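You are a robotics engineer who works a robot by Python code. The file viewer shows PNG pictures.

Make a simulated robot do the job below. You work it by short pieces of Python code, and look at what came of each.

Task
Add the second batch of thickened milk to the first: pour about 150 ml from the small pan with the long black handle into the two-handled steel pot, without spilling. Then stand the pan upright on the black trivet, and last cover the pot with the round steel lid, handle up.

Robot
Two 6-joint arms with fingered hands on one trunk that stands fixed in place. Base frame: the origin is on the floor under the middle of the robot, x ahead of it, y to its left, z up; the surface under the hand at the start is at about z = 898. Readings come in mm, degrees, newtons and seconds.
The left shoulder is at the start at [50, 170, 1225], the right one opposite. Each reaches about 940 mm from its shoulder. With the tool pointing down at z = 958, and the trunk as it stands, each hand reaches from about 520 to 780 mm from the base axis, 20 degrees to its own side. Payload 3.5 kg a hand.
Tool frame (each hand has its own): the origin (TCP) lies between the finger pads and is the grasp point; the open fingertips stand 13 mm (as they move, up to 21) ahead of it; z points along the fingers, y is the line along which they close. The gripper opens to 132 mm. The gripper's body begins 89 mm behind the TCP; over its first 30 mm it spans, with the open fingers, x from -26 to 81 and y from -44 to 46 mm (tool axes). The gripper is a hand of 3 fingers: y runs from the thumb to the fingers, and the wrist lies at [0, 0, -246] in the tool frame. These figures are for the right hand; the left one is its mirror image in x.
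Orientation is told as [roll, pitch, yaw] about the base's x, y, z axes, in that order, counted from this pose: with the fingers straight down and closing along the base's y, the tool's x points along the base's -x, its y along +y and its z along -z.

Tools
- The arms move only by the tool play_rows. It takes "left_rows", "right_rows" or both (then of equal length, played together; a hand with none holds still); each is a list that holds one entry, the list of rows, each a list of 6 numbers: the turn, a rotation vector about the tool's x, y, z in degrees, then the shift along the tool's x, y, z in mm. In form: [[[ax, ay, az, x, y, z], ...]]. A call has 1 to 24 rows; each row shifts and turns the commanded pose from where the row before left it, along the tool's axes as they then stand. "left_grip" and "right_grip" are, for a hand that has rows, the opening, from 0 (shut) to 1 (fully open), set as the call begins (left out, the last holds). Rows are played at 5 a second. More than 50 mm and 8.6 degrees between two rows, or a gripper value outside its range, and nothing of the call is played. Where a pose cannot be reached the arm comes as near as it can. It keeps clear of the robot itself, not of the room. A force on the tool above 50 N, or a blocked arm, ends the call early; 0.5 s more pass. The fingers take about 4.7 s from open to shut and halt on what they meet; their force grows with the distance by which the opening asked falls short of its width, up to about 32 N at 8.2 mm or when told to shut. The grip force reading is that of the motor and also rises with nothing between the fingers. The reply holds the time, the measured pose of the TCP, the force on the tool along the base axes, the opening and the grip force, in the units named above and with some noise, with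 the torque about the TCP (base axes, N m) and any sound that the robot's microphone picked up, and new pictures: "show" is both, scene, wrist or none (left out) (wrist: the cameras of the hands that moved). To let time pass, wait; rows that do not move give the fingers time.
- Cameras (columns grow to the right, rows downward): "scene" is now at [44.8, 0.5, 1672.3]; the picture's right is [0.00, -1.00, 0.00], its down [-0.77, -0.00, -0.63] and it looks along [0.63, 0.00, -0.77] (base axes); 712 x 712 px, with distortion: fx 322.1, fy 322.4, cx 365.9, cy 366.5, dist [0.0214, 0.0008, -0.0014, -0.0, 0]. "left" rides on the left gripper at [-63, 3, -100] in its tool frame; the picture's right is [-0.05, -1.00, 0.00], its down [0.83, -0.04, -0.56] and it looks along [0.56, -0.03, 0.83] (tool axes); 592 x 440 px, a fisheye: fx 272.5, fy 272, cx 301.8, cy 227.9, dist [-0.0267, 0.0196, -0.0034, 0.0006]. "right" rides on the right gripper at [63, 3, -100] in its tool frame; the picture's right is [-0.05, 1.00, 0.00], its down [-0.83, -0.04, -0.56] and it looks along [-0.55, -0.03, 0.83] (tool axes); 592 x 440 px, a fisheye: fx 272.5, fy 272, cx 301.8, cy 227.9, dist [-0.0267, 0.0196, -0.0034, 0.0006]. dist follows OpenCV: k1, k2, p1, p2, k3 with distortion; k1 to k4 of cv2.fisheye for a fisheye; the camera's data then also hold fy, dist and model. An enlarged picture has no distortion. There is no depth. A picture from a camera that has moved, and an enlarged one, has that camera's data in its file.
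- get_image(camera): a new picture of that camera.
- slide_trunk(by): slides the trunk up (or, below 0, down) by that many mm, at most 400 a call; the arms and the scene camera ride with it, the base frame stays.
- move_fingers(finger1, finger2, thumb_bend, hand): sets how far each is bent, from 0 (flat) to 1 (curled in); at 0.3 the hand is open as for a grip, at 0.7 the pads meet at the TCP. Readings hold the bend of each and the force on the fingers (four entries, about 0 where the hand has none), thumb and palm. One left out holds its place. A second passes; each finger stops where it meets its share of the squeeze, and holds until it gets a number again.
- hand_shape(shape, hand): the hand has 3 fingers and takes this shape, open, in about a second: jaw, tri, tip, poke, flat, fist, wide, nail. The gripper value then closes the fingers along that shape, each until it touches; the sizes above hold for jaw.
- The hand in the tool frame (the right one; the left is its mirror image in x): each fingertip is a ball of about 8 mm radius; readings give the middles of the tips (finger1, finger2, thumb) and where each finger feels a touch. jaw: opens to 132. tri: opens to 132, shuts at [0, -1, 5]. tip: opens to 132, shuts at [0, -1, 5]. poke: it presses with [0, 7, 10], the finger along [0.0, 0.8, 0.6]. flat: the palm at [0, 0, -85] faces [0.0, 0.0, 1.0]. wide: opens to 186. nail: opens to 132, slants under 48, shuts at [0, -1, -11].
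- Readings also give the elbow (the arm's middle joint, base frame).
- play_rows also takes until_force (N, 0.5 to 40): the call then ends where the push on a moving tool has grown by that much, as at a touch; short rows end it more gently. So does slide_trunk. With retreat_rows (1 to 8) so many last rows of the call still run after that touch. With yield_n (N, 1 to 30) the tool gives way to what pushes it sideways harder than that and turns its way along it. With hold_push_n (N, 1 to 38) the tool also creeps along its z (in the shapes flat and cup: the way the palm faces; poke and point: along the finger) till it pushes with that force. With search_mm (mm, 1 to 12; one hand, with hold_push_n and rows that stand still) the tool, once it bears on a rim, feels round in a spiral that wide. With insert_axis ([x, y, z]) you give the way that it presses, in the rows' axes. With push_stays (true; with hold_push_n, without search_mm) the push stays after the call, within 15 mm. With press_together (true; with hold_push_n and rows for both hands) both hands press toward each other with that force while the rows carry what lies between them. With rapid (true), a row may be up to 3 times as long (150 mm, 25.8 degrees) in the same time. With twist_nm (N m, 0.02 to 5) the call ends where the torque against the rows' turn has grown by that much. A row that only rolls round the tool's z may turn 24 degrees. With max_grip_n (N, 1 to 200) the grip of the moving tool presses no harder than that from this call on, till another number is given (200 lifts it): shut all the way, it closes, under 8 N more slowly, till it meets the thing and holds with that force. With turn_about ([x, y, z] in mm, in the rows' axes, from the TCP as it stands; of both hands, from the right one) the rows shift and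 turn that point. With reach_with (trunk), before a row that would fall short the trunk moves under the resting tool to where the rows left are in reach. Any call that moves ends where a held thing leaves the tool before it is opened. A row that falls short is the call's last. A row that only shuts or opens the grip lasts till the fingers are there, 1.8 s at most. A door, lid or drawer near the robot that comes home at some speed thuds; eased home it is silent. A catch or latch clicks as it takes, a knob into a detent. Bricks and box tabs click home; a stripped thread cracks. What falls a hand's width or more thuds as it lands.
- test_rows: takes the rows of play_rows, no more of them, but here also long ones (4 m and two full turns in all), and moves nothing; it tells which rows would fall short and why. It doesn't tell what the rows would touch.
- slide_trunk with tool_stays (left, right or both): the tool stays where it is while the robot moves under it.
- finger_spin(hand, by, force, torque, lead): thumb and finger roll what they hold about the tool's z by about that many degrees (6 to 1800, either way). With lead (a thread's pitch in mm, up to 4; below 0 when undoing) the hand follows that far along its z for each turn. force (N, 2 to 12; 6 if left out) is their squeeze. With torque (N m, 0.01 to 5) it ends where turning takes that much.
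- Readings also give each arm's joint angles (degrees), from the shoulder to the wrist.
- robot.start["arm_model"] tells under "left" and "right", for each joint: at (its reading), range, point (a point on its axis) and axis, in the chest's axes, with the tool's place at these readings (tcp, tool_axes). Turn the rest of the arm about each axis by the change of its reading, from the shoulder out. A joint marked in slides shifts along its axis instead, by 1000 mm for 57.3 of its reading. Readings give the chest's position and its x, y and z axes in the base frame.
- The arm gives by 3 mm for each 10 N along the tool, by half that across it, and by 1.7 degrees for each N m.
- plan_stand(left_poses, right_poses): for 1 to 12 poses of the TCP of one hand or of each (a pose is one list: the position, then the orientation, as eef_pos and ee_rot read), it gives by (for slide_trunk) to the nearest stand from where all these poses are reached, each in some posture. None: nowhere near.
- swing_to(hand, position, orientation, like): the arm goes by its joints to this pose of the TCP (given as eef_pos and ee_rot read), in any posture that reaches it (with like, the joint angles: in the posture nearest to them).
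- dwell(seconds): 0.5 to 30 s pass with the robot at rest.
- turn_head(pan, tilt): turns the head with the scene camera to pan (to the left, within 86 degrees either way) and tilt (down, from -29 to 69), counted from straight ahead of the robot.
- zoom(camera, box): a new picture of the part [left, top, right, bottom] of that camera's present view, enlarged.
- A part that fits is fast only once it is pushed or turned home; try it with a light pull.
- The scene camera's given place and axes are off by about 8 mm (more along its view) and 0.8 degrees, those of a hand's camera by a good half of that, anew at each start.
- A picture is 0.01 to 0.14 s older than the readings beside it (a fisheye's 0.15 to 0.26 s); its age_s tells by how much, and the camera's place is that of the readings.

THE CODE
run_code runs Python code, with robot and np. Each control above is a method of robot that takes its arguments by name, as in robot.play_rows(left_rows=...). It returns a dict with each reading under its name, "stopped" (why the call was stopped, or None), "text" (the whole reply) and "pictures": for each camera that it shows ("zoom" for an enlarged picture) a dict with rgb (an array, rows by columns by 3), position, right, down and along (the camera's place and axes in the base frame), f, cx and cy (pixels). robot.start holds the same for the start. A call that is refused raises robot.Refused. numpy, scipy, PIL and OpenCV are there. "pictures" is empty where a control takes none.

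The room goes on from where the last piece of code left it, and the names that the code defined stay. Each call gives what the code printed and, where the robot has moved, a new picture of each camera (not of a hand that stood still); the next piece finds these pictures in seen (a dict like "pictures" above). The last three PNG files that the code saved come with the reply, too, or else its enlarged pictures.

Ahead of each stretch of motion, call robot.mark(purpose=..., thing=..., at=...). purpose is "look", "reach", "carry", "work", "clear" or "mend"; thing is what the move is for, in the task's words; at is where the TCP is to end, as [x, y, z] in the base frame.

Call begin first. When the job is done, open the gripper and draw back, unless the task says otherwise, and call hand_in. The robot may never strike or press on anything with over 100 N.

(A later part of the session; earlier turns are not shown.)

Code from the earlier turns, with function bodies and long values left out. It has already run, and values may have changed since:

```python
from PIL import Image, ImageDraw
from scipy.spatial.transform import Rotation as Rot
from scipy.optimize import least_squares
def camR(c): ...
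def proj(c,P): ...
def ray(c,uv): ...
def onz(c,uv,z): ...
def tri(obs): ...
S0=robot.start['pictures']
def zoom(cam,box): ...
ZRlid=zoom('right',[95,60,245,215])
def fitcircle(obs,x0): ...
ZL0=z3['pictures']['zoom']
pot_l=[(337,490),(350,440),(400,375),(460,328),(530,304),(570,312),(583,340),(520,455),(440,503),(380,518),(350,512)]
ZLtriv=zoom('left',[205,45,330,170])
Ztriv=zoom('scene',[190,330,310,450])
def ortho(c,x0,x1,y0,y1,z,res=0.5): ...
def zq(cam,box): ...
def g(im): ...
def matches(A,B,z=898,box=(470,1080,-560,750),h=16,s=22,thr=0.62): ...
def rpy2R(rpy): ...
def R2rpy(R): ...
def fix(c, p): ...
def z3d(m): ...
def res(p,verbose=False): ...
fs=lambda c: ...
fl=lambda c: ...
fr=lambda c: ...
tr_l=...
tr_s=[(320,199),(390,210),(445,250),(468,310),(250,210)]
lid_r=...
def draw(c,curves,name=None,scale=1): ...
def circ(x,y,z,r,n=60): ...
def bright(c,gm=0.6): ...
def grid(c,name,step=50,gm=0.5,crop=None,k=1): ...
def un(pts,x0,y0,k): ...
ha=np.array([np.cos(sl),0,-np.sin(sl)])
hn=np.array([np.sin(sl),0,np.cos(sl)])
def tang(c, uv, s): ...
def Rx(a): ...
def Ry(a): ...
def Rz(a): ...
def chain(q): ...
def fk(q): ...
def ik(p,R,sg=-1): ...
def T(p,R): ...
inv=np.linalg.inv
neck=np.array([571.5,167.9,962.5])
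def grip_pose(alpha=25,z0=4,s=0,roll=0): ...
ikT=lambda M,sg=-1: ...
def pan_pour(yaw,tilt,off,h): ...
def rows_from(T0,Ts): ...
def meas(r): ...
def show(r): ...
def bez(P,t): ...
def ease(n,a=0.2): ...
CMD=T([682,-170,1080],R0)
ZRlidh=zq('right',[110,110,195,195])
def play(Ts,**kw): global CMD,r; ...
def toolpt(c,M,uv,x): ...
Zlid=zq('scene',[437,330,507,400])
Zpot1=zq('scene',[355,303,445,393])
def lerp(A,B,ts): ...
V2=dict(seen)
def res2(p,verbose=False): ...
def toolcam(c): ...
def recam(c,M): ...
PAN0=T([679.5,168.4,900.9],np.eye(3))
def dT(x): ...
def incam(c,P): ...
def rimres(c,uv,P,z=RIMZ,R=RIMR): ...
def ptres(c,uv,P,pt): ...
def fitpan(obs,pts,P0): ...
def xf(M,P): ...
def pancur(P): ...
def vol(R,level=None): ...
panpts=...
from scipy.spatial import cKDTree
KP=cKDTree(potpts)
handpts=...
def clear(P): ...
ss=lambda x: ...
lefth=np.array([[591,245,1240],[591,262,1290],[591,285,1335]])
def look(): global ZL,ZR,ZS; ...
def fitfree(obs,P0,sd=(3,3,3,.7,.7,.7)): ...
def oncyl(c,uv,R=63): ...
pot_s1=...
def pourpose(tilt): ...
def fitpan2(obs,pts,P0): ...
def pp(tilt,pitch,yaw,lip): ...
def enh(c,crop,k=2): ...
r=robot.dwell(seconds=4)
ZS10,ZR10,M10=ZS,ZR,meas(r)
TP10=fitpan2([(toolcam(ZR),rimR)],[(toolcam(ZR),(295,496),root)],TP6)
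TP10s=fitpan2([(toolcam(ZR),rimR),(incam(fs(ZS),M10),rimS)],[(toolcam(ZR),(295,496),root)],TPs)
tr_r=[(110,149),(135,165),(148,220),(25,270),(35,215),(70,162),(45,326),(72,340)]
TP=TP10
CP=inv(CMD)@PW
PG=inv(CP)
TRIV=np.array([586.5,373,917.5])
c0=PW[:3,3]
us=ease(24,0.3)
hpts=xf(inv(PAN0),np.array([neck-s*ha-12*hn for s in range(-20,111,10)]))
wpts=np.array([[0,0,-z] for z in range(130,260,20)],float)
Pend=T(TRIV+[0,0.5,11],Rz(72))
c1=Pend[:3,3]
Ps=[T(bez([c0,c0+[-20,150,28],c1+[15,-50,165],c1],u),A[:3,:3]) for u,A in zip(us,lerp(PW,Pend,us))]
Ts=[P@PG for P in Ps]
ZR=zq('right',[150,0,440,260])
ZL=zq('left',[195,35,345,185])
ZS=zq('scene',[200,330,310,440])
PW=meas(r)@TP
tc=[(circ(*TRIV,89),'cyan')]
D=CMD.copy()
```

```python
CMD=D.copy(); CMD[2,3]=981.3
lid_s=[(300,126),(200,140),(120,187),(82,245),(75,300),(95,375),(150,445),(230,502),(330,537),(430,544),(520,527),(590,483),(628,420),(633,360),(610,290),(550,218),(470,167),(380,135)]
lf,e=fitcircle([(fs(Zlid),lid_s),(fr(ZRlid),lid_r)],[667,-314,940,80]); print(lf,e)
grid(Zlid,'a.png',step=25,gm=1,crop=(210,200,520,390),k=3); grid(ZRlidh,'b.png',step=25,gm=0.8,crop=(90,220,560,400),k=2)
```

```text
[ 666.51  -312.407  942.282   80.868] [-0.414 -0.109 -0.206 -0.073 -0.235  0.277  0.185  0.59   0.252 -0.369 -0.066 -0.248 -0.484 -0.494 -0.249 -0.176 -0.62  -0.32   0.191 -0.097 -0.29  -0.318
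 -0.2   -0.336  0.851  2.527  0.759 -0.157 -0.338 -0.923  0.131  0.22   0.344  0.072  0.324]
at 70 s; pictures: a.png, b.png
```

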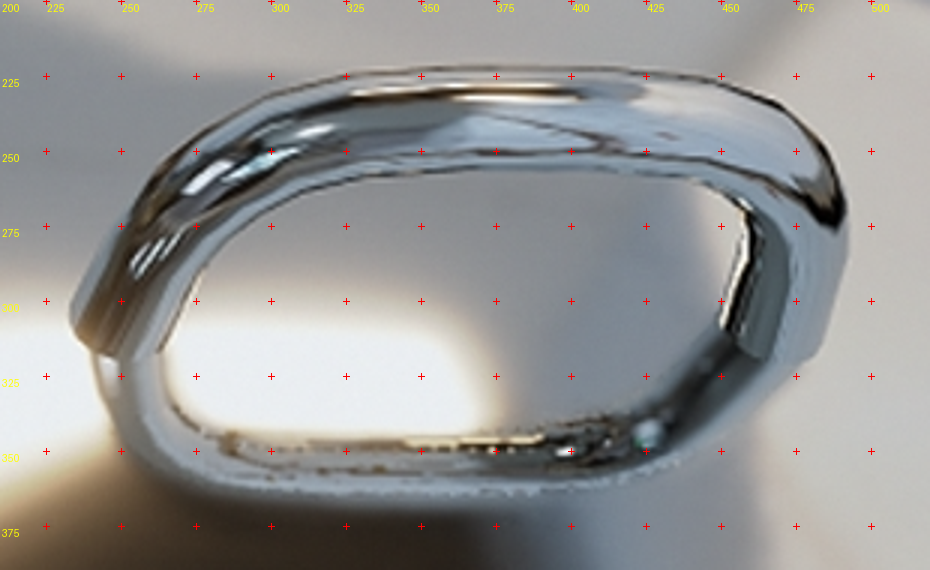

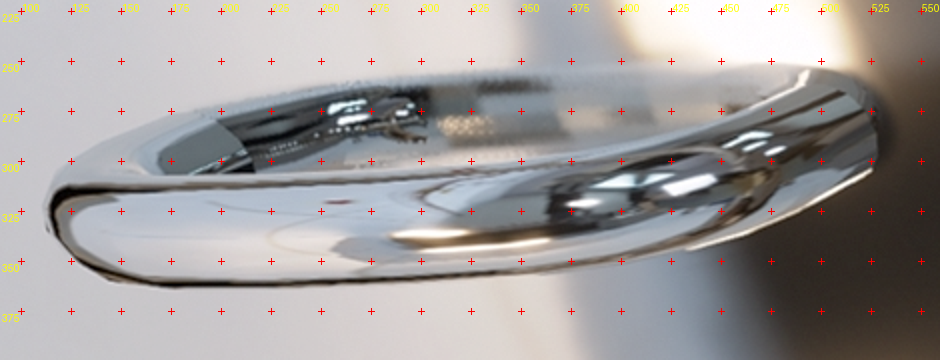

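```python
hs=un([(72,310),(125,222),(185,140),(270,92),(370,70),(500,65),(640,68),(740,85),(815,135),(850,210),(835,300),(165,340),(205,260),(260,205),(350,178),(520,170),(680,178),(740,215),(722,310)],210,200,3)
hr=un([(160,178),(300,178),(450,168),(600,147),(720,112),(790,75),(45,215),(75,258),(150,288),(300,286),(500,275),(680,250),(800,205),(868,172)],90,220,2)
def arch(q,n=300):
    x,y,z0,yaw,a,h,e,rad=q; t=np.linspace(0,np.pi,n); c,s=np.cos(t),np.sin(t); rr=(np.abs(c)**e+np.abs(s)**e)**(-1/e)
    return np.array([x,y,z0])+np.outer(a*rr*c,Rz(yaw)[:,1])+np.outer(h*rr*s,[0,0,1])
def f(q):
    A=arch(q); out=[]
    for c,uv in ((fs(Zlid),hs),(fr(ZRlidh),hr)):
        d=ray(c,uv); v=A-c['position']; dist=np.sqrt(np.maximum((v**2).sum(1)[None]-(d@v.T)**2,0)); out+=list(dist.min(1)-q[7])
    return np.r_[out,(proj(fs(Zlid),A[0])[0]-[248,310])*0.2]
s=least_squares(f,[666,-312,952,0,30,25,3,4.5]); print(s.x,np.abs(s.fun).max()); ARCH=s.x
print('top centre z',s.x[2]+s.x[5])
print('grate',tri([(fs(Zlid),(428,640)),(fr(S0['right']),(147,37))]))
```

```text
[ 666.759 -311.904  949.747    2.386   31.912   29.965    3.012    4.675] 2.5902432257933743
top centre z 979.7119628188664
grate (array([ 556.3  , -310.653,  937.456]), [1.594547741788067, 1.5945477417882303])
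at 70 s; pictures: none, as the robot has not moved
```

```python
from scipy.interpolate import CubicSpline, BSpline
LG=T([666.7,-312.1,981.5],rpy2R([0,0,-90+2.0]))
LPRE=LG.copy(); LPRE[2,3]+=35
p0=CMD[:3,3]
def bsp(P,us,k=3):
    P=np.array(P,float); n=len(P); kn=np.r_[[0]*k,np.linspace(0,1,n-k+1),[1]*k]; b=BSpline(kn,P,k); t=np.linspace(0,1,1000); Q=b(t); L=np.r_[0,np.cumsum(np.linalg.norm(np.diff(Q,axis=0),axis=1))]
    return b(np.interp(us,L/L[-1],t))
us=ease(24,0.35)
pts=bsp([p0,p0+[3,8,75],[575,130,1095],[630,-80,1140],[666,-315,1135],LPRE[:3,3]],us)
Ts_lid=[T(q,A[:3,:3]) for q,A in zip(pts,lerp(CMD,LPRE,ss((us-0.06)/0.85)))]
PANF=CMD@CP; KH=cKDTree(np.vstack([xf(PANF,panpts),xf(PANF,hpts+[6.6,0,23])]))
hp2=np.vstack([handpts,[[x,y,8] for x in (-20,20) for y in (-36,36)]])
for M in Ts_lid: print(M[:3,3].round(),ikT(M).round(1),'pot',KP.query(xf(M,hp2))[0].min().round(),'pan',KH.query(xf(M,hp2))[0].min().round(),'left',cKDTree(lefth).query(xf(M,hp2))[0].min().round())
print(KP.query(xf(LG,hp2))[0].min(),np.linalg.norm(np.array(rows_from(CMD,Ts_lid))[:,3:],axis=1).max())
print(robot.test_rows(right_rows=[rows_from(CMD,Ts_lid)])['text'])
```

```text
[555. 275. 984.] [-32.6  77.1   4.4  49.8 -33.1  22.4] pot 160.0 pan 17.0 left 136.0
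[556. 275. 992.] [-32.6  78.1   4.3  48.7 -33.7  23.7] pot 160.0 pan 17.0 left 128.0
[ 556.  274. 1006.] [-32.4  79.7   4.1  47.2 -34.9  25.6] pot 159.0 pan 18.0 left 116.0
[ 558.  268. 1024.] [-31.8  81.7   3.9  45.6 -36.8  27.4] pot 156.0 pan 17.0 left 102.0
[ 561.  254. 1044.] [-30.1  84.1   3.5  44.4 -39.9  28.4] pot 149.0 pan 26.0 left 89.0
[ 564.  229. 1062.] [-27.4  86.6   3.   43.4 -44.3  28.4] pot 140.0 pan 36.0 left 82.0
[ 569.  196. 1076.] [-23.7  89.2   2.7  42.1 -50.3  27.7] pot 118.0 pan 40.0 left 91.0
[ 576.  157. 1087.] [-19.4  92.1   2.7  40.1 -57.7  26.5] pot 91.0 pan 49.0 left 113.0
[ 584.  112. 1098.] [-14.9  95.2   3.2  37.1 -66.4  24.8] pot 74.0 pan 84.0 left 138.0
[ 593.   68. 1107.] [-10.9  98.2   4.1  33.5 -75.   22.5] pot 51.0 pan 125.0 left 166.0
[ 603.   23. 1116.] [ -7.5 100.7   5.3  29.3 -82.9  19.6] pot 49.0 pan 163.0 left 197.0
[ 613.  -22. 1123.] [ -4.6 102.5   6.6  24.6 -89.7  15.8] pot 53.0 pan 205.0 left 230.0
[ 622.  -67. 1128.] [ -2.1 103.8   7.9  19.6 -95.2  11.3] pot 55.0 pan 248.0 left 264.0
[ 631. -112. 1132.] [  0.3 104.5   9.1  14.4 -99.3   6.3] pot 62.0 pan 293.0 left 300.0
[ 640. -158. 1133.] [   2.7  104.6   10.2    9.4 -102.     1.1] pot 71.0 pan 338.0 left 338.0
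[ 648. -204. 1130.] [   5.2  104.2   11.1    5.1 -103.1   -4.2] pot 74.0 pan 381.0 left 377.0
[ 655. -244. 1121.] [   7.8  103.2   11.7    2.1 -102.8   -8.5] pot 69.0 pan 406.0 left 414.0
[ 660. -275. 1104.] [  10.   101.5   12.1    0.5 -101.4  -11.7] pot 73.0 pan 424.0 left 444.0
[ 664. -296. 1083.] [ 11.6  99.4  12.3   0.  -99.4 -13.6] pot 79.0 pan 434.0 left 465.0
[ 665. -306. 1060.] [ 12.5  97.4  12.4  -0.  -97.4 -14.5] pot 85.0 pan 437.0 left 478.0
[ 666. -311. 1041.] [ 12.8  95.7  12.3  -0.  -95.7 -14.8] pot 86.0 pan 436.0 left 485.0
[ 667. -312. 1028.] [ 12.9  94.4  12.3  -0.  -94.4 -14.9] pot 74.0 pan 434.0 left 489.0
[ 667. -312. 1019.] [ 12.9  93.7  12.3  -0.  -93.7 -14.9] pot 66.0 pan 432.0 left 490.0
[ 667. -312. 1016.] [ 12.9  93.4  12.3  -0.  -93.4 -14.9] pot 64.0 pan 432.0 left 491.0
37.94275527101033 46.51768195250322
every row is in reach
right fingertips at the last pose, as now bent (base frame): [[678.0, -300.0, 1010.0], [679.0, -324.0, 1009.0], [649.0, -313.0, 1011.0]]
at 70 s; pictures: scene
```

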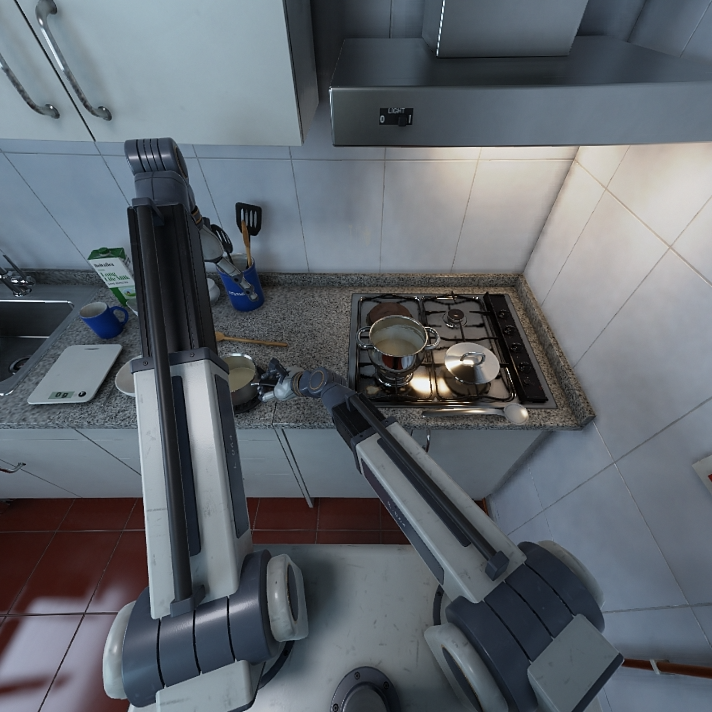

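```python
robot.mark(purpose='clear',thing='small pan on the black trivet',at=Ts_lid[5][:3,3].tolist())
play([CMD]*10,right_grip=0.42)
```

```text
time: 73.3
right_eef_pos: [555.9, 275.0, 981.3]
right_ee_rot: [9.5, 57.2, -106.7]
right_contact_force: [-0.4, 0.9, 1.5]
right_mean force: [-0.04, 0.19, 0.32]
right_wrist_torque: [-0.09, 0.05, 0.0]
right_grip_width: 55.9
right_grip_force: 0.1
right_shape: jaw
right_bend: [0.54, 0.53, 0.52]
right_finger forces: [0.0, 0.0, 0.0, 0.0, 0.0, 0.7]
right_fingertips: [[11.9, 34.8, 4.7], [-12.3, 36.4, 5.3], [0.0, -37.1, 4.3]]
right_joint angles: [-32.6, 76.9, 0.0, 4.3, 49.8, -33.1, 22.4]
right_elbow: [377.0, 39.2, 1136.5]
right joints allow a turn about the tool's z of: [150.0, -190.0]
trunk travel left (down, up): [-710.0, 0.0]
chest position: [2.4, -0.1, 1224.8]
head pan, tilt: [0.2, 50.7]
stopped None err base [0.858 0.168 0.   ] rot tool [ 0.008 -0.309  0.081]
at 73 s; pictures: scene, right
```

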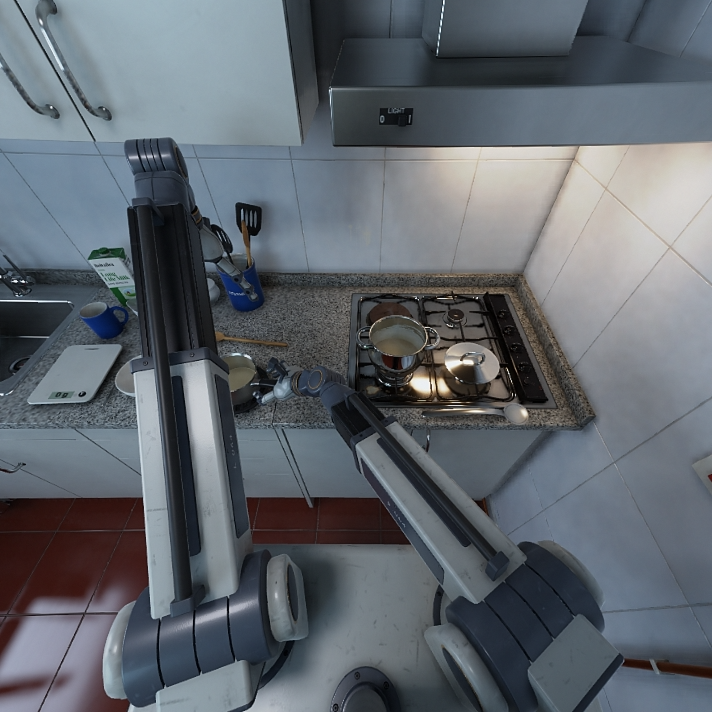

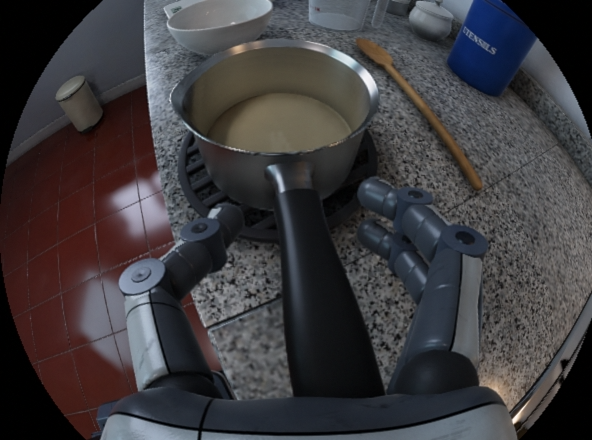

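```python
robot.mark(purpose='reach',thing='round steel lid',at=LG[:3,3].tolist())
play(Ts_lid)
M11=meas(r); ZR11=recam(zq('right',[170,110,430,370]),M11)
cur=[(arch(ARCH,30),'red'),(circ(*lf),'cyan')]
draw(bright(fr(ZR11),.8),cur,'c.png')
ZL=zq('left',[195,35,385,205]); Image.fromarray(bright(ZL,.7)['rgb']).save('a.png')
ZS=zq('scene',[200,320,320,440]); Image.fromarray(bright(ZS,.7)['rgb']).save('b.png')
```

```text
time: 78.4
right_eef_pos: [667.9, -313.1, 1013.8]
right_ee_rot: [0.1, 0.4, -88.3]
right_contact_force: [-0.1, -1.0, 0.7]
right_wrist_torque: [0.03, 0.02, 0.0]
right_grip_width: 56.4
right_grip_force: 0.1
right_shape: jaw
right_bend: [0.53, 0.53, 0.52]
right_finger forces: [0.0, 0.1, 0.0, 0.1, 0.1, 0.0]
right_fingertips: [[11.9, 34.8, 4.7], [-12.3, 36.4, 5.3], [0.0, -37.1, 4.3]]
right_joint angles: [13.2, 93.3, 0.0, 12.2, 0.3, -93.2, -14.9]
right_elbow: [568.6, -289.8, 1257.2]
right joints allow a turn about the tool's z of: [180.0, -150.0]
trunk travel left (down, up): [-710.0, 0.0]
chest position: [1.8, 0.0, 1224.1]
head pan, tilt: [0.2, 50.7]
stopped None err base [ 1.2 -1.  -2.7] rot tool [-0.101  0.4    0.3  ]
at 78 s; pictures: scene, right, c.png, a.png, b.png
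```

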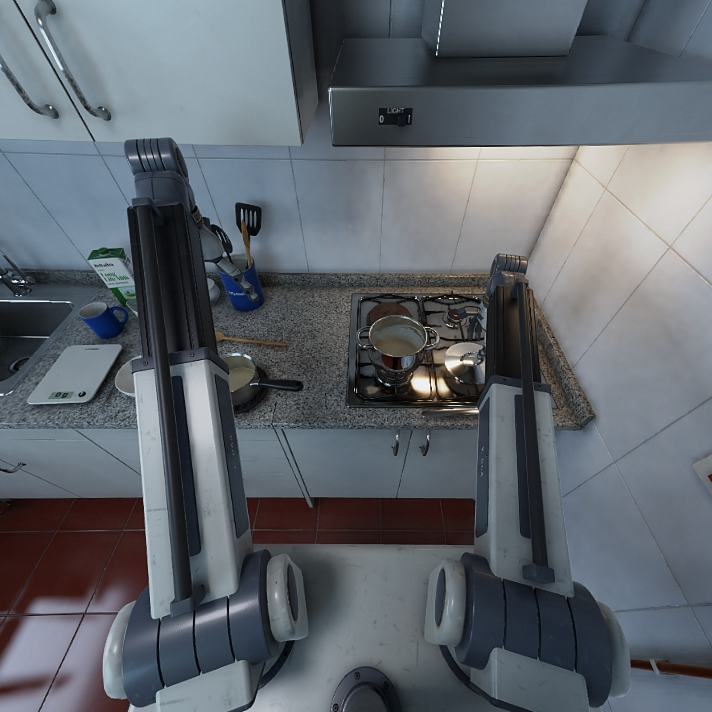

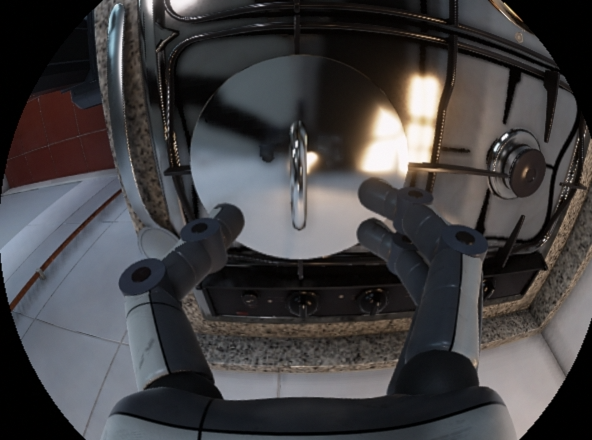

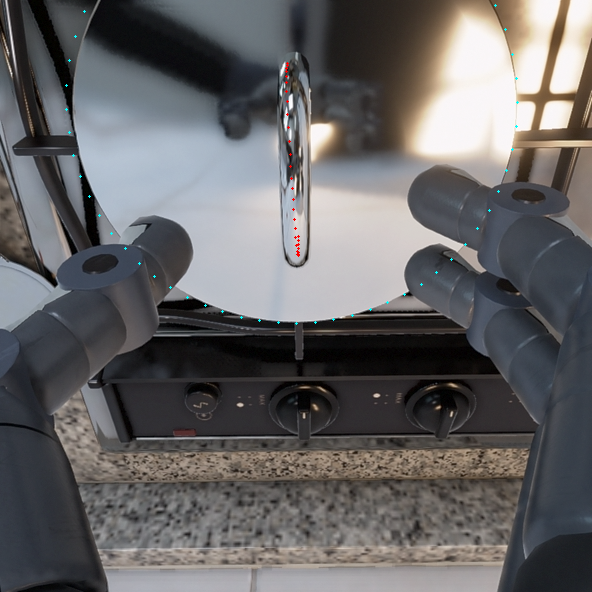

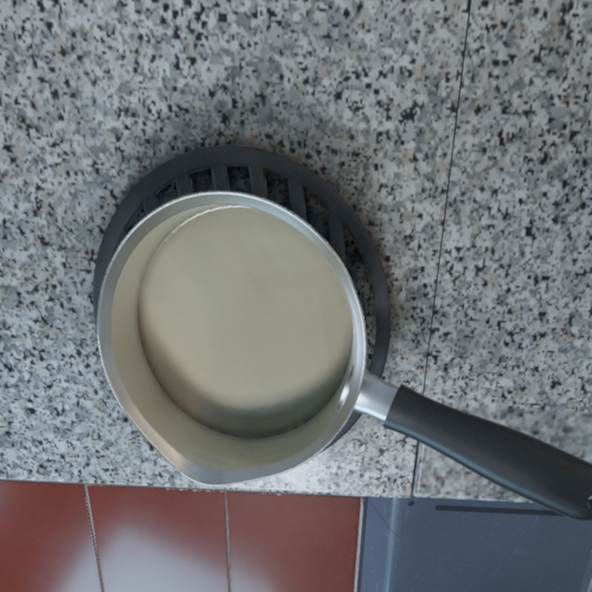

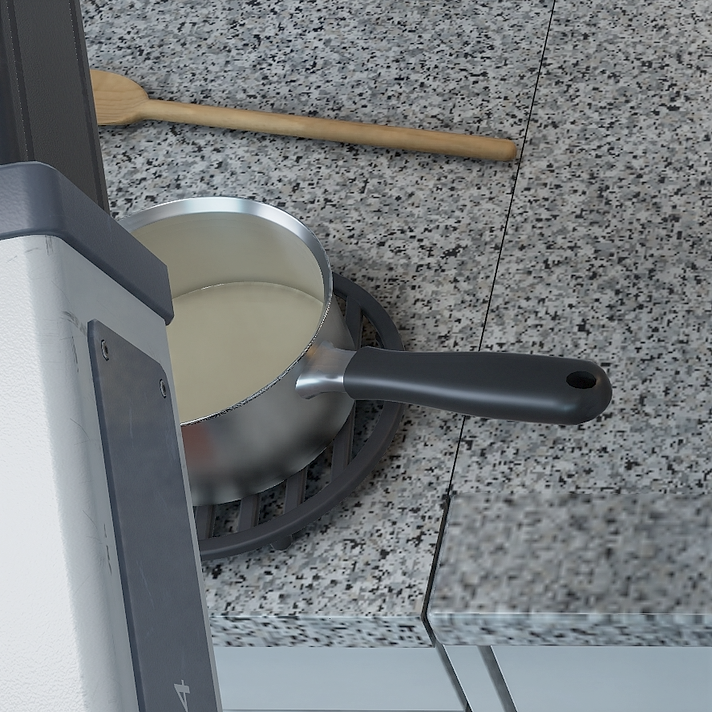

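```python
CMD[:3,3]+=[0.8,-0.6,-1.8]
LG=T([668.3,-312.1,981.5],rpy2R([0,0,-89.6]))
play(lerp(CMD,LG,ease(7,0.4)),right_grip=0.2)
play([CMD]*13,right_grip=0.0,max_grip_n=16)
M12=meas(r); ZR12=recam(zq('right',[200,110,400,310]),M12)
draw(bright(fr(ZR12),.8),cur,'c.png');
```

```text
time: 80.3
right_eef_pos: [667.6, -313.9, 982.2]
right_ee_rot: [-0.2, 0.3, -89.3]
right_contact_force: [-0.3, 0.9, 0.6]
right_wrist_torque: [-0.02, 0.04, -0.04]
right_grip_width: 25.5
right_grip_force: 0.0
right_shape: jaw
right_bend: [0.62, 0.62, 0.62]
right_finger forces: [0.1, 0.1, 0.1, 0.1, 0.0, 0.1]
right_fingertips: [[12.1, 20.6, 5.2], [-11.8, 20.7, 6.1], [0.4, -22.5, 3.7]]
right_joint angles: [13.1, 90.3, 0.0, 12.2, 0.3, -90.4, -13.8]
right_elbow: [568.3, -293.2, 1227.1]
right joints allow a turn about the tool's z of: [180.0, -150.0]
trunk travel left (down, up): [-710.0, 0.0]
chest position: [1.7, 0.0, 1224.2]
head pan, tilt: [0.2, 50.7]
stopped None err base [-0.7 -1.8  0.7] rot tool [ 0.201  0.299 -0.301]
time: 85.1
right_eef_pos: [667.6, -310.6, 980.7]
right_ee_rot: [-0.2, 0.3, -89.3]
right_contact_force: [0.2, -0.3, -0.4]
right_mean force: [0.12, 0.0, 0.09]
right_wrist_torque: [-0.01, -0.02, -0.02]
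right_grip_width: 0.2
right_grip_force: 15.8
right_shape: jaw
right_bend: [0.72, 0.73, 0.72]
right_finger forces: [0.0, 0.0, 0.1, 0.0, 0.0, 0.0]
right_fingertips: [[11.9, 3.0, 3.7], [-11.3, 1.7, 4.6], [-0.2, -2.6, 2.2]]
right_joint angles: [13.1, 90.3, 0.0, 12.2, 0.3, -90.4, -13.7]
right_elbow: [570.0, -288.1, 1228.7]
right joints allow a turn about the tool's z of: [180.0, -150.0]
trunk travel left (down, up): [-710.0, 0.0]
chest position: [1.9, 0.0, 1224.1]
head pan, tilt: [0.2, 50.7]
stopped None err base [-0.7  1.5 -0.8] rot tool [ 0.201  0.299 -0.301]
at 85 s; pictures: scene, right, c.png
```

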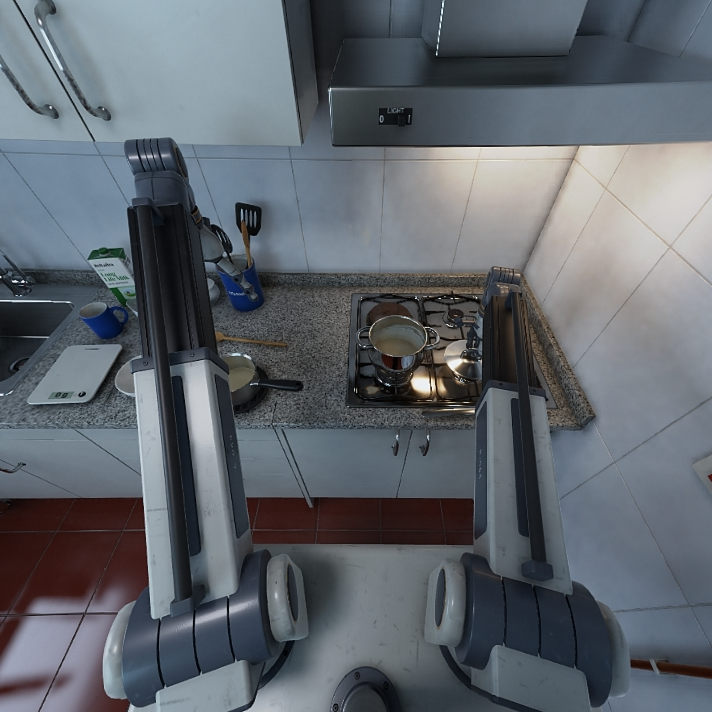

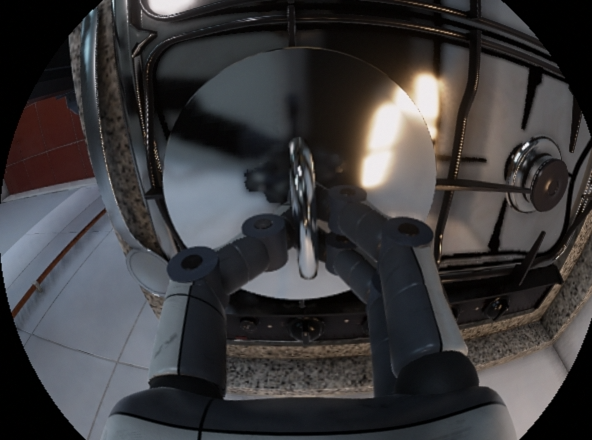

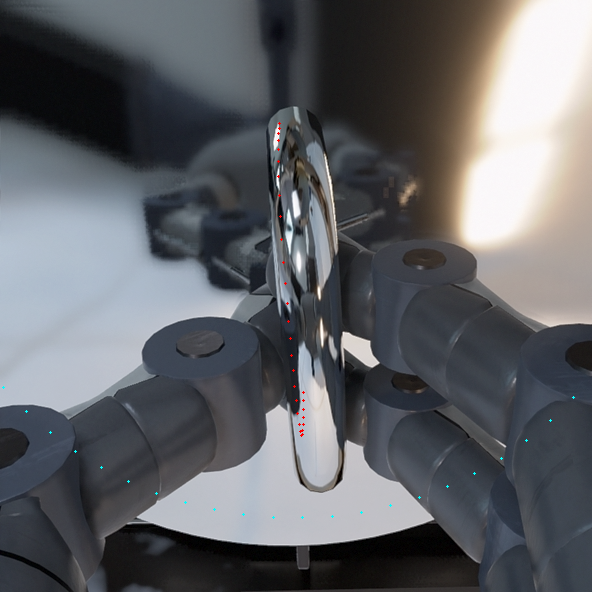

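```python
M12=T([667.9,-312.2,981.4],rpy2R([-0.2,0.3,-89.3]))
ZR13=recam(zq('right',[150,30,450,320]),M12)
draw(bright(fr(ZR13),.6),cur,'a.png')
ZS13=zq('scene',[432,315,502,385]); draw(bright(fs(ZS13),.8),cur,'b.png')
ZR14=recam(zq('right',[250,130,360,290]),M12); draw(bright(fr(ZR14),.5),cur,'c.png');
```

```text
at 85 s; pictures: a.png, b.png, c.png
```

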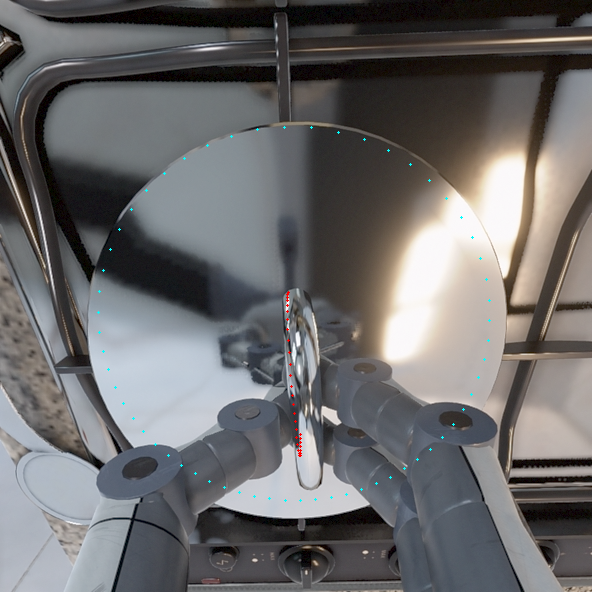

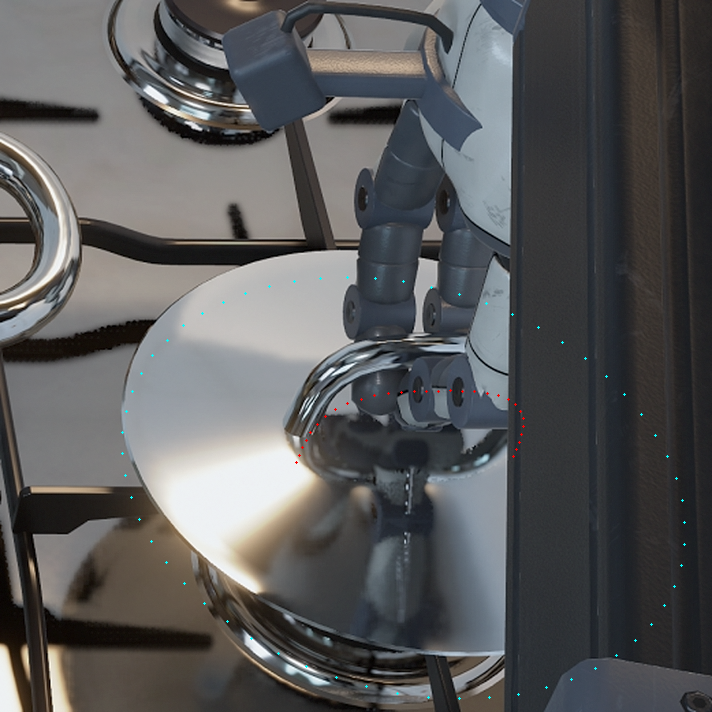

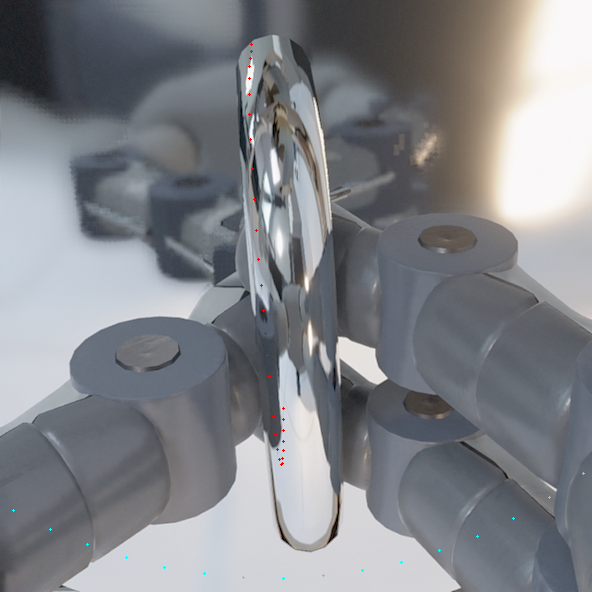

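```python
lr=[(298,122),(230,133),(165,168),(120,218),(93,280),(88,330),(100,400),(125,445),(370,133),(435,170),(482,225),(505,290),(505,350),(490,400),(300,519),(250,512),(350,512)]
ls=[(330,250),(260,262),(190,292),(140,345),(122,410),(135,470),(180,535),(250,590),(340,632),(430,653),(490,655)]
def fitlid(obs,x0,R=80.9):
    P=lambda x:T(x[:3],Rot.from_euler('xy',x[3:5],degrees=True).as_matrix())
    s=least_squares(lambda x:np.concatenate([rimres(c,uv,P(x),0,R) for c,uv in obs]),x0); print(s.x,'rms',np.sqrt(np.mean(s.fun**2))); return P(s.x)
fitlid([(fr(ZR13),lr)],[668,-312,953,0,0]); LW_=fitlid([(fr(ZR13),lr),(fs(ZS13),ls)],[668,-312,953,0,0])
fitlid([(fr(ZR11),[(97,2),(80,50),(72,110),(80,175),(105,225),(200,303),(295,322),(380,307),(505,175),(517,110),(512,50),(495,2)])],[668,-312,943,0,0]);
print(xf(LW_,[[0,0,37.4]]))
```

```text
[ 669.467 -313.093  955.646    0.848    2.987] rms 0.7380023201616057
[ 669.422 -311.887  955.067   -0.558    2.628] rms 0.8342202220776405
[ 668.501 -314.501  941.556    1.417    2.404] rms 0.4712625642231102
[[ 671.137 -311.523  992.426]]
at 85 s; pictures: none, as the robot has not moved
```

```python
off=LW_[:3,3]-CMD[:3,3]; print(off)
POT=np.array([667.3,-83.6,1055.0])
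LE=CMD.copy(); LE[:3,3]=POT+[0,0,19]-off
p0=CMD[:3,3]; p1=LE[:3,3]
pts=bsp([p0,p0+[0,0,85],p0+[0,5,145],p1+[0,-90,28],p1+[0,-10,22],p1],ease(24,0.4))
Ts=[T(q,CMD[:3,:3]) for q in pts]
lidpts=np.vstack([circ(0,0,0,81)]+[circ(0,0,-8,R_) for R_ in (73,60,45,30,15)])
print([round(KP.query(lidpts+q+off)[0].min()-4) for q in pts]); print(ikT(Ts[14]),ikT(Ts[-1]))
assert min(KP.query(lidpts+q+off)[0].min()-4 for q in pts[:-4])>12
robot.mark(purpose='carry',thing='round steel lid onto the two-handled steel pot',at=(p1-[0,0,19]).tolist())
play(Ts)
r=robot.dwell(seconds=1.0); show(r)
M14=meas(r)
ZR15=recam(zq('right',[130,0,470,330]),M14); ZS15=zq('scene',[358,296,442,380]); ZL15=zq('left',[530,70,592,180])
cur=[(circ(*POT,80),'red'),(circ(*(p1+off),80.9),'cyan')]
draw(bright(fr(ZR15),.7),cur,'a.png');draw(bright(fs(ZS15),.8),cur,'b.png');draw(bright(fl(ZL15),.8),cur,'c.png');
```

```text
[  1.122   0.213 -26.433]
[94, 91, 85, 76, 66, 53, 40, 27, 20, 25, 29, 34, 33, 33, 33, 32, 31, 28, 25, 21, 16, 11, 8, 7]
[   0.766  103.5     12.275   -0.    -103.5     -1.166] [  -7.987  101.075   12.269   -0.    -101.075    7.587]
time: 90.2
right_eef_pos: [665.6, -82.9, 1101.2]
right_ee_rot: [0.0, 0.3, -89.8]
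right_contact_force: [-0.1, 0.4, -2.9]
right_wrist_torque: [0.02, 0.01, -0.02]
right_grip_width: 0.2
right_grip_force: 15.7
right_shape: jaw
right_bend: [0.72, 0.73, 0.72]
right_finger forces: [0.0, 0.0, 0.0, 0.0, 0.1, 0.0]
right_fingertips: [[11.7, 2.3, 3.9], [-11.3, 1.7, 4.6], [-0.2, -2.6, 2.2]]
right_joint angles: [-7.9, 101.3, 0.0, 12.2, 0.3, -101.3, 7.8]
right_elbow: [567.3, -100.7, 1329.7]
right joints allow a turn about the tool's z of: [160.0, -180.0]
trunk travel left (down, up): [-710.0, 0.0]
chest position: [1.9, 0.4, 1224.1]
head pan, tilt: [0.2, 50.7]
stopped None err base [-0.578  0.913  0.767] rot tool [-0.001  0.3    0.2  ]
time: 91.2
right_eef_pos: [665.6, -83.1, 1101.3]
right_ee_rot: [0.0, 0.3, -89.8]
right_contact_force: [-0.2, -0.4, -1.8]
right_mean force: [0.11, 0.02, -1.8]
right_wrist_torque: [0.03, 0.0, 0.01]
right_grip_width: 0.2
right_grip_force: 15.9
right_shape: jaw
right_bend: [0.72, 0.73, 0.72]
right_finger forces: [0.0, 0.0, 0.0, 0.0, 0.0, 0.0]
right_fingertips: [[11.7, 2.3, 3.9], [-11.3, 1.7, 4.6], [-0.2, -2.6, 2.2]]
right_joint angles: [-7.9, 101.3, 0.0, 12.2, 0.3, -101.3, 7.8]
right_elbow: [567.3, -100.7, 1329.7]
trunk travel left (down, up): [-710.0, 0.0]
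chest position: [1.9, 0.3, 1224.1]
head pan, tilt: [0.2, 50.7]
at 91 s; pictures: scene, right, a.png, b.png, c.png
```

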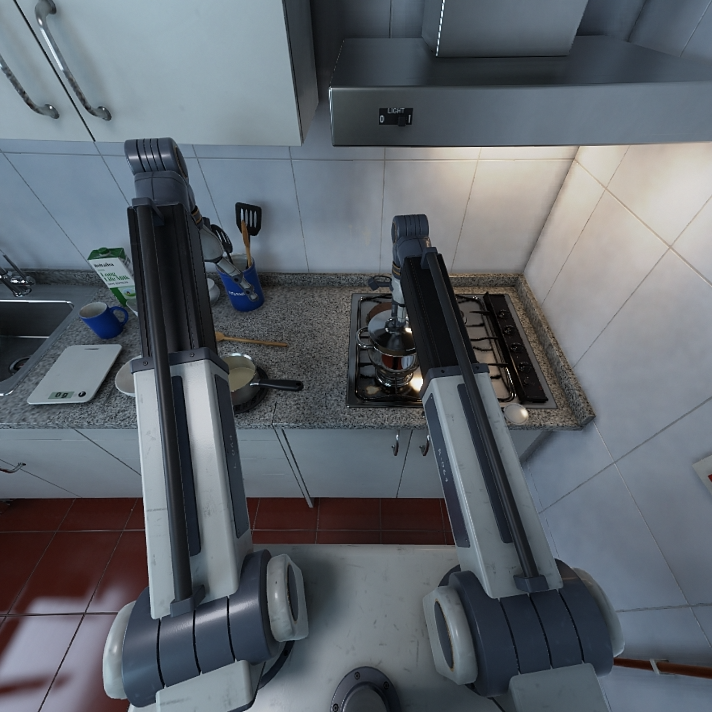

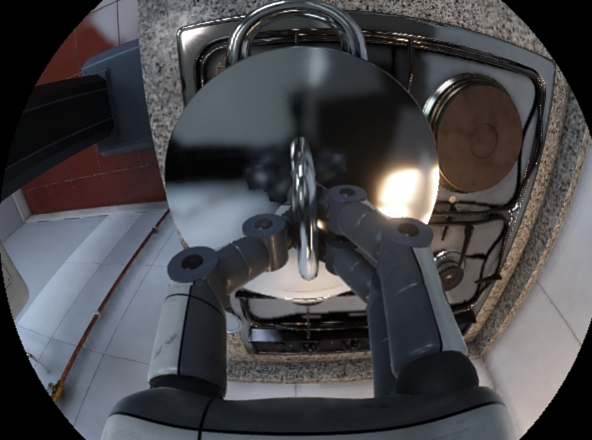

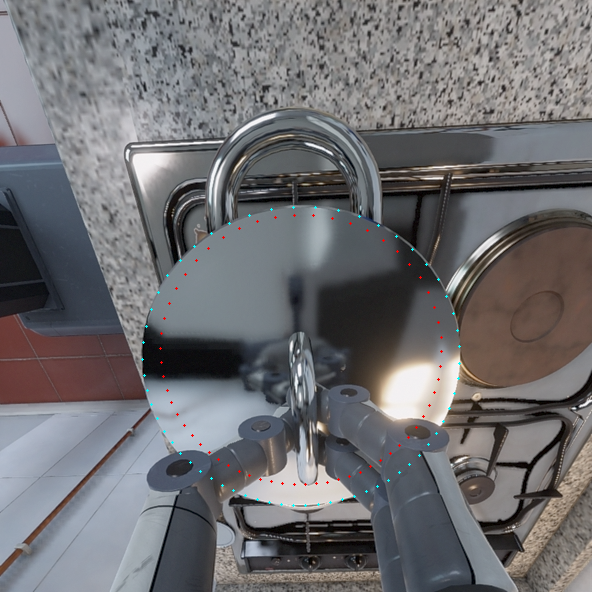

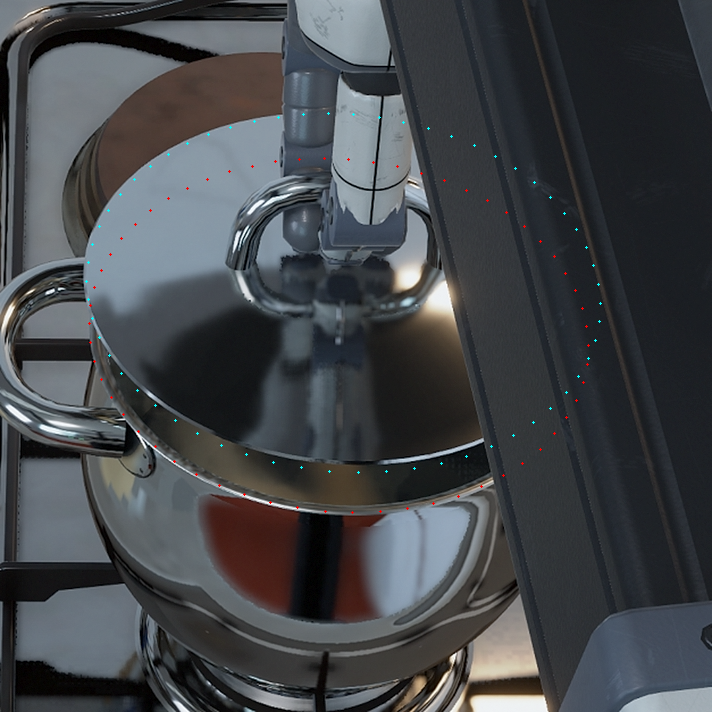

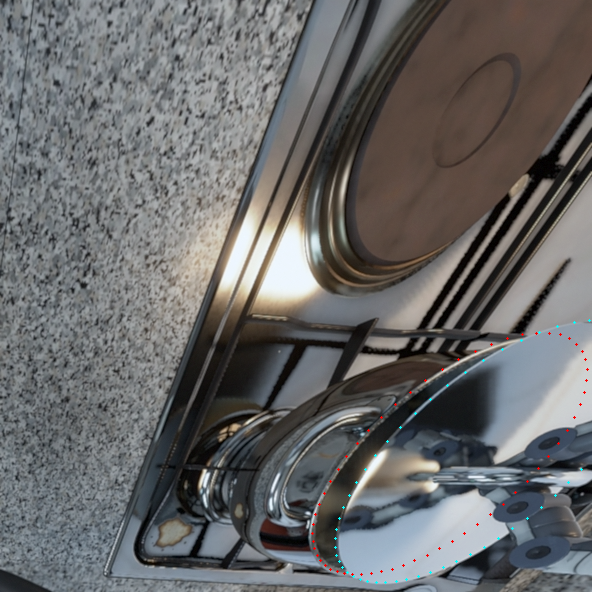

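```python
c=fr(ZR15)
for z in (1040,1048): print(z,onz(c,[(206,200),(382,195),(296,107)],z), onz(c,[(206,200),(382,195)],z).mean(0))
ls=[(275,116),(200,131),(140,163),(100,210),(84,265),(95,325),(135,385),(200,428),(280,455),(370,464),(440,457),(480,447)]
ll=[(338,540),(348,490),(385,435),(440,382),(500,343),(560,322),(350,572),(390,583),(440,574),(490,553)]
lr=[(297,205),(230,221),(175,263),(148,320),(143,370),(160,430),(365,219),(420,258),(452,310),(460,360),(445,415),(300,507)]
LW_=fitlid([(fr(ZR15),lr),(fs(ZS15),ls),(fl(ZL15),ll)],[667,-84,1074,0,0])
fitlid([(fs(ZS15),ls),(fl(ZL15),ll)],[667,-84,1074,0,0])
print('pot by the same two cameras',fitcircle([(fs(Zpot1),pot_s1),(fl(ZL0),pot_l[:7]+pot_l[8:])],[665,-83,1052,79]))
Za=zq('scene',[362,330,402,370]); Image.fromarray(bright(Za,.8)['rgb']).save('a.png')
```

```text
1040 [[ 626.046    4.893 1040.   ]
 [ 708.191    3.521 1040.   ]
 [ 669.559   33.039 1040.   ]] [ 667.119    4.207 1040.   ]
1048 [[ 628.079    3.897 1048.   ]
 [ 706.337    2.591 1048.   ]
 [ 669.533   30.712 1048.   ]] [ 667.208    3.244 1048.   ]
[ 668.225  -82.193 1075.756   -2.251    1.405] rms 1.8268559490184502
[ 668.547  -82.162 1076.426   -2.977    0.834] rms 2.027806423074495
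pot by the same two cameras (array([ 665.772,  -83.698, 1055.302,   80.308]), array([ 0.244, -0.734, -1.921, -2.236,  0.245,  1.816,  1.784, -0.056, -0.893, -1.232, -1.025, -0.152, -0.885,  0.056,  1.252,  0.882,  0.143, -0.181,  0.79 ,
        1.753, -0.484, -0.659,  0.3  ,  2.182, -1.026,  0.039]))
at 91 s; pictures: a.png
```

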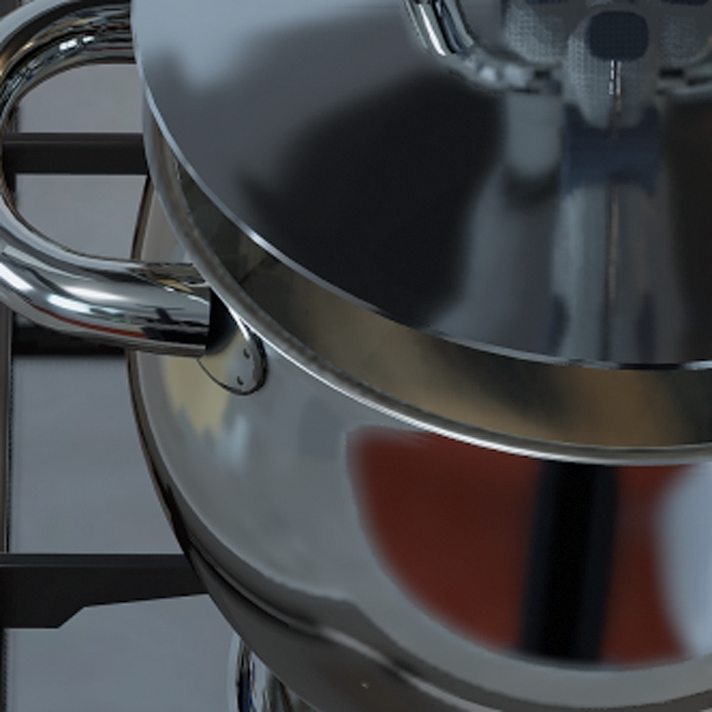

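```python
D=CMD.copy(); D[:3,3]+=[-1.3,-0.8,-21]
Ts=[T(CMD[:3,3]+np.array([-1.3*ss(2*u),-0.8*ss(2*u),-21*u]),CMD[:3,:3]) for u in np.cumsum([1.5,3,3,3,2.5,2,1.5,1.5,1,1,1])/21]
play(Ts+[Ts[-1]]*6,until_force=6)
M16=meas(r)
ZR16=recam(zq('right',[130,0,470,330]),M16); ZS16=zq('scene',[358,296,442,380]); ZL16=zq('left',[530,70,592,180])
cur=[(circ(666.3,-83.6,1055.3,80),'red')]
draw(bright(fr(ZR16),.7),cur,'a.png');draw(bright(fs(ZS16),.8),cur,'b.png');draw(bright(fl(ZL16),.8),cur,'c.png');
```

```text
time: 94.3
right_eef_pos: [665.0, -84.6, 1082.5]
right_ee_rot: [0.1, 0.2, -89.8]
right_contact_force: [0.5, 0.1, 1.5]
right_wrist_torque: [0.0, 0.01, 0.01]
right_grip_width: 0.2
right_grip_force: 16.2
right_shape: jaw
right_bend: [0.73, 0.73, 0.72]
right_finger forces: [0.1, 0.0, 0.0, 0.0, 0.0, 0.0]
right_fingertips: [[11.7, 2.3, 3.9], [-12.2, 0.9, 4.5], [-0.2, -2.6, 2.2]]
right_joint angles: [-7.9, 99.6, 0.0, 11.9, 0.2, -99.6, 7.7]
right_elbow: [566.7, -98.8, 1314.2]
right joints allow a turn about the tool's z of: [160.0, -180.0]
trunk travel left (down, up): [-710.0, 0.0]
chest position: [1.6, 0.3, 1224.1]
head pan, tilt: [0.2, 50.7]
stopped in row 12 (right hand): the held thing left the tool; the commanded pose is now the measured one
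stopped stopped in row 12 (right hand): the held thing left the tool; the commanded pose is now the measured one err base [0.122 0.013 3.067] rot tool [-0.1  0.2  0.2]
at 94 s; pictures: scene, right, a.png, b.png, c.png
```

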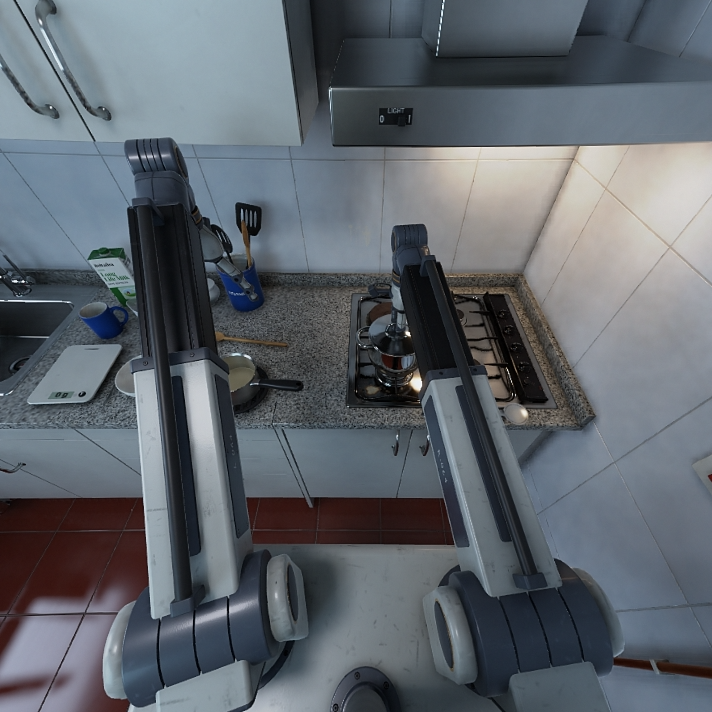

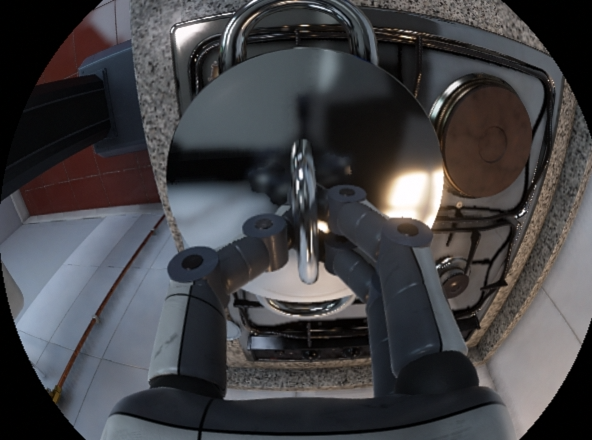

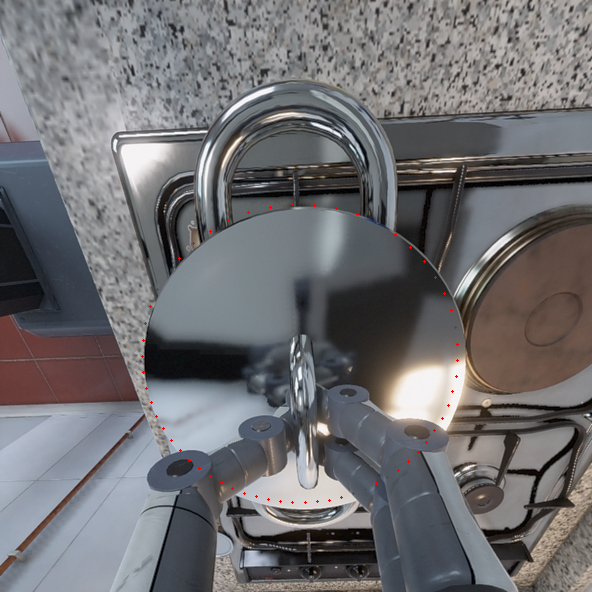

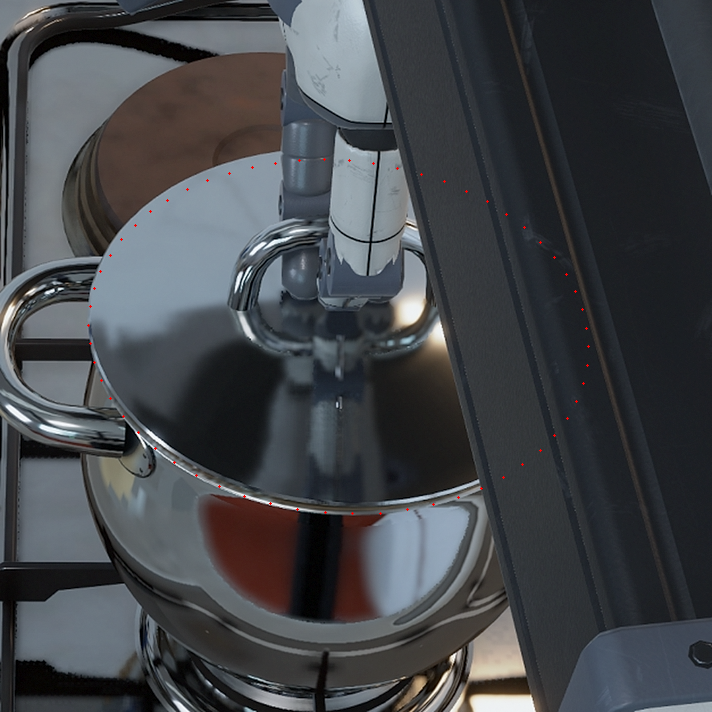

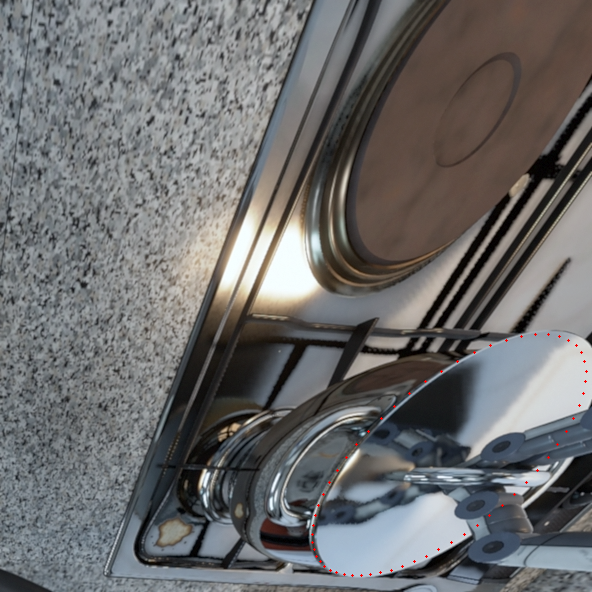

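```python
ls=[(278,152),(205,168),(145,201),(105,248),(89,305),(100,365),(140,425),(205,468),(285,495),(370,503),(440,495),(475,487)]
ll=[(314,535),(324,490),(360,438),(415,388),(480,347),(545,330),(580,338),(326,566),(365,576),(420,566),(465,543)]
lr=[(300,207),(232,223),(177,265),(150,322),(145,372),(162,432),(368,221),(424,260),(457,312),(465,362),(450,417),(305,510)]
fitlid([(fr(ZR16),lr),(fs(ZS16),ls),(fl(ZL16),ll)],[667,-84,1056,0,0])
Za=zq('scene',[362,325,412,375]); Image.fromarray(bright(Za,.8)['rgb']).save('a.png')
```

```text
[ 667.998  -84.327 1058.551   -2.089    0.252] rms 1.3502019154238123
at 94 s; pictures: a.png
```

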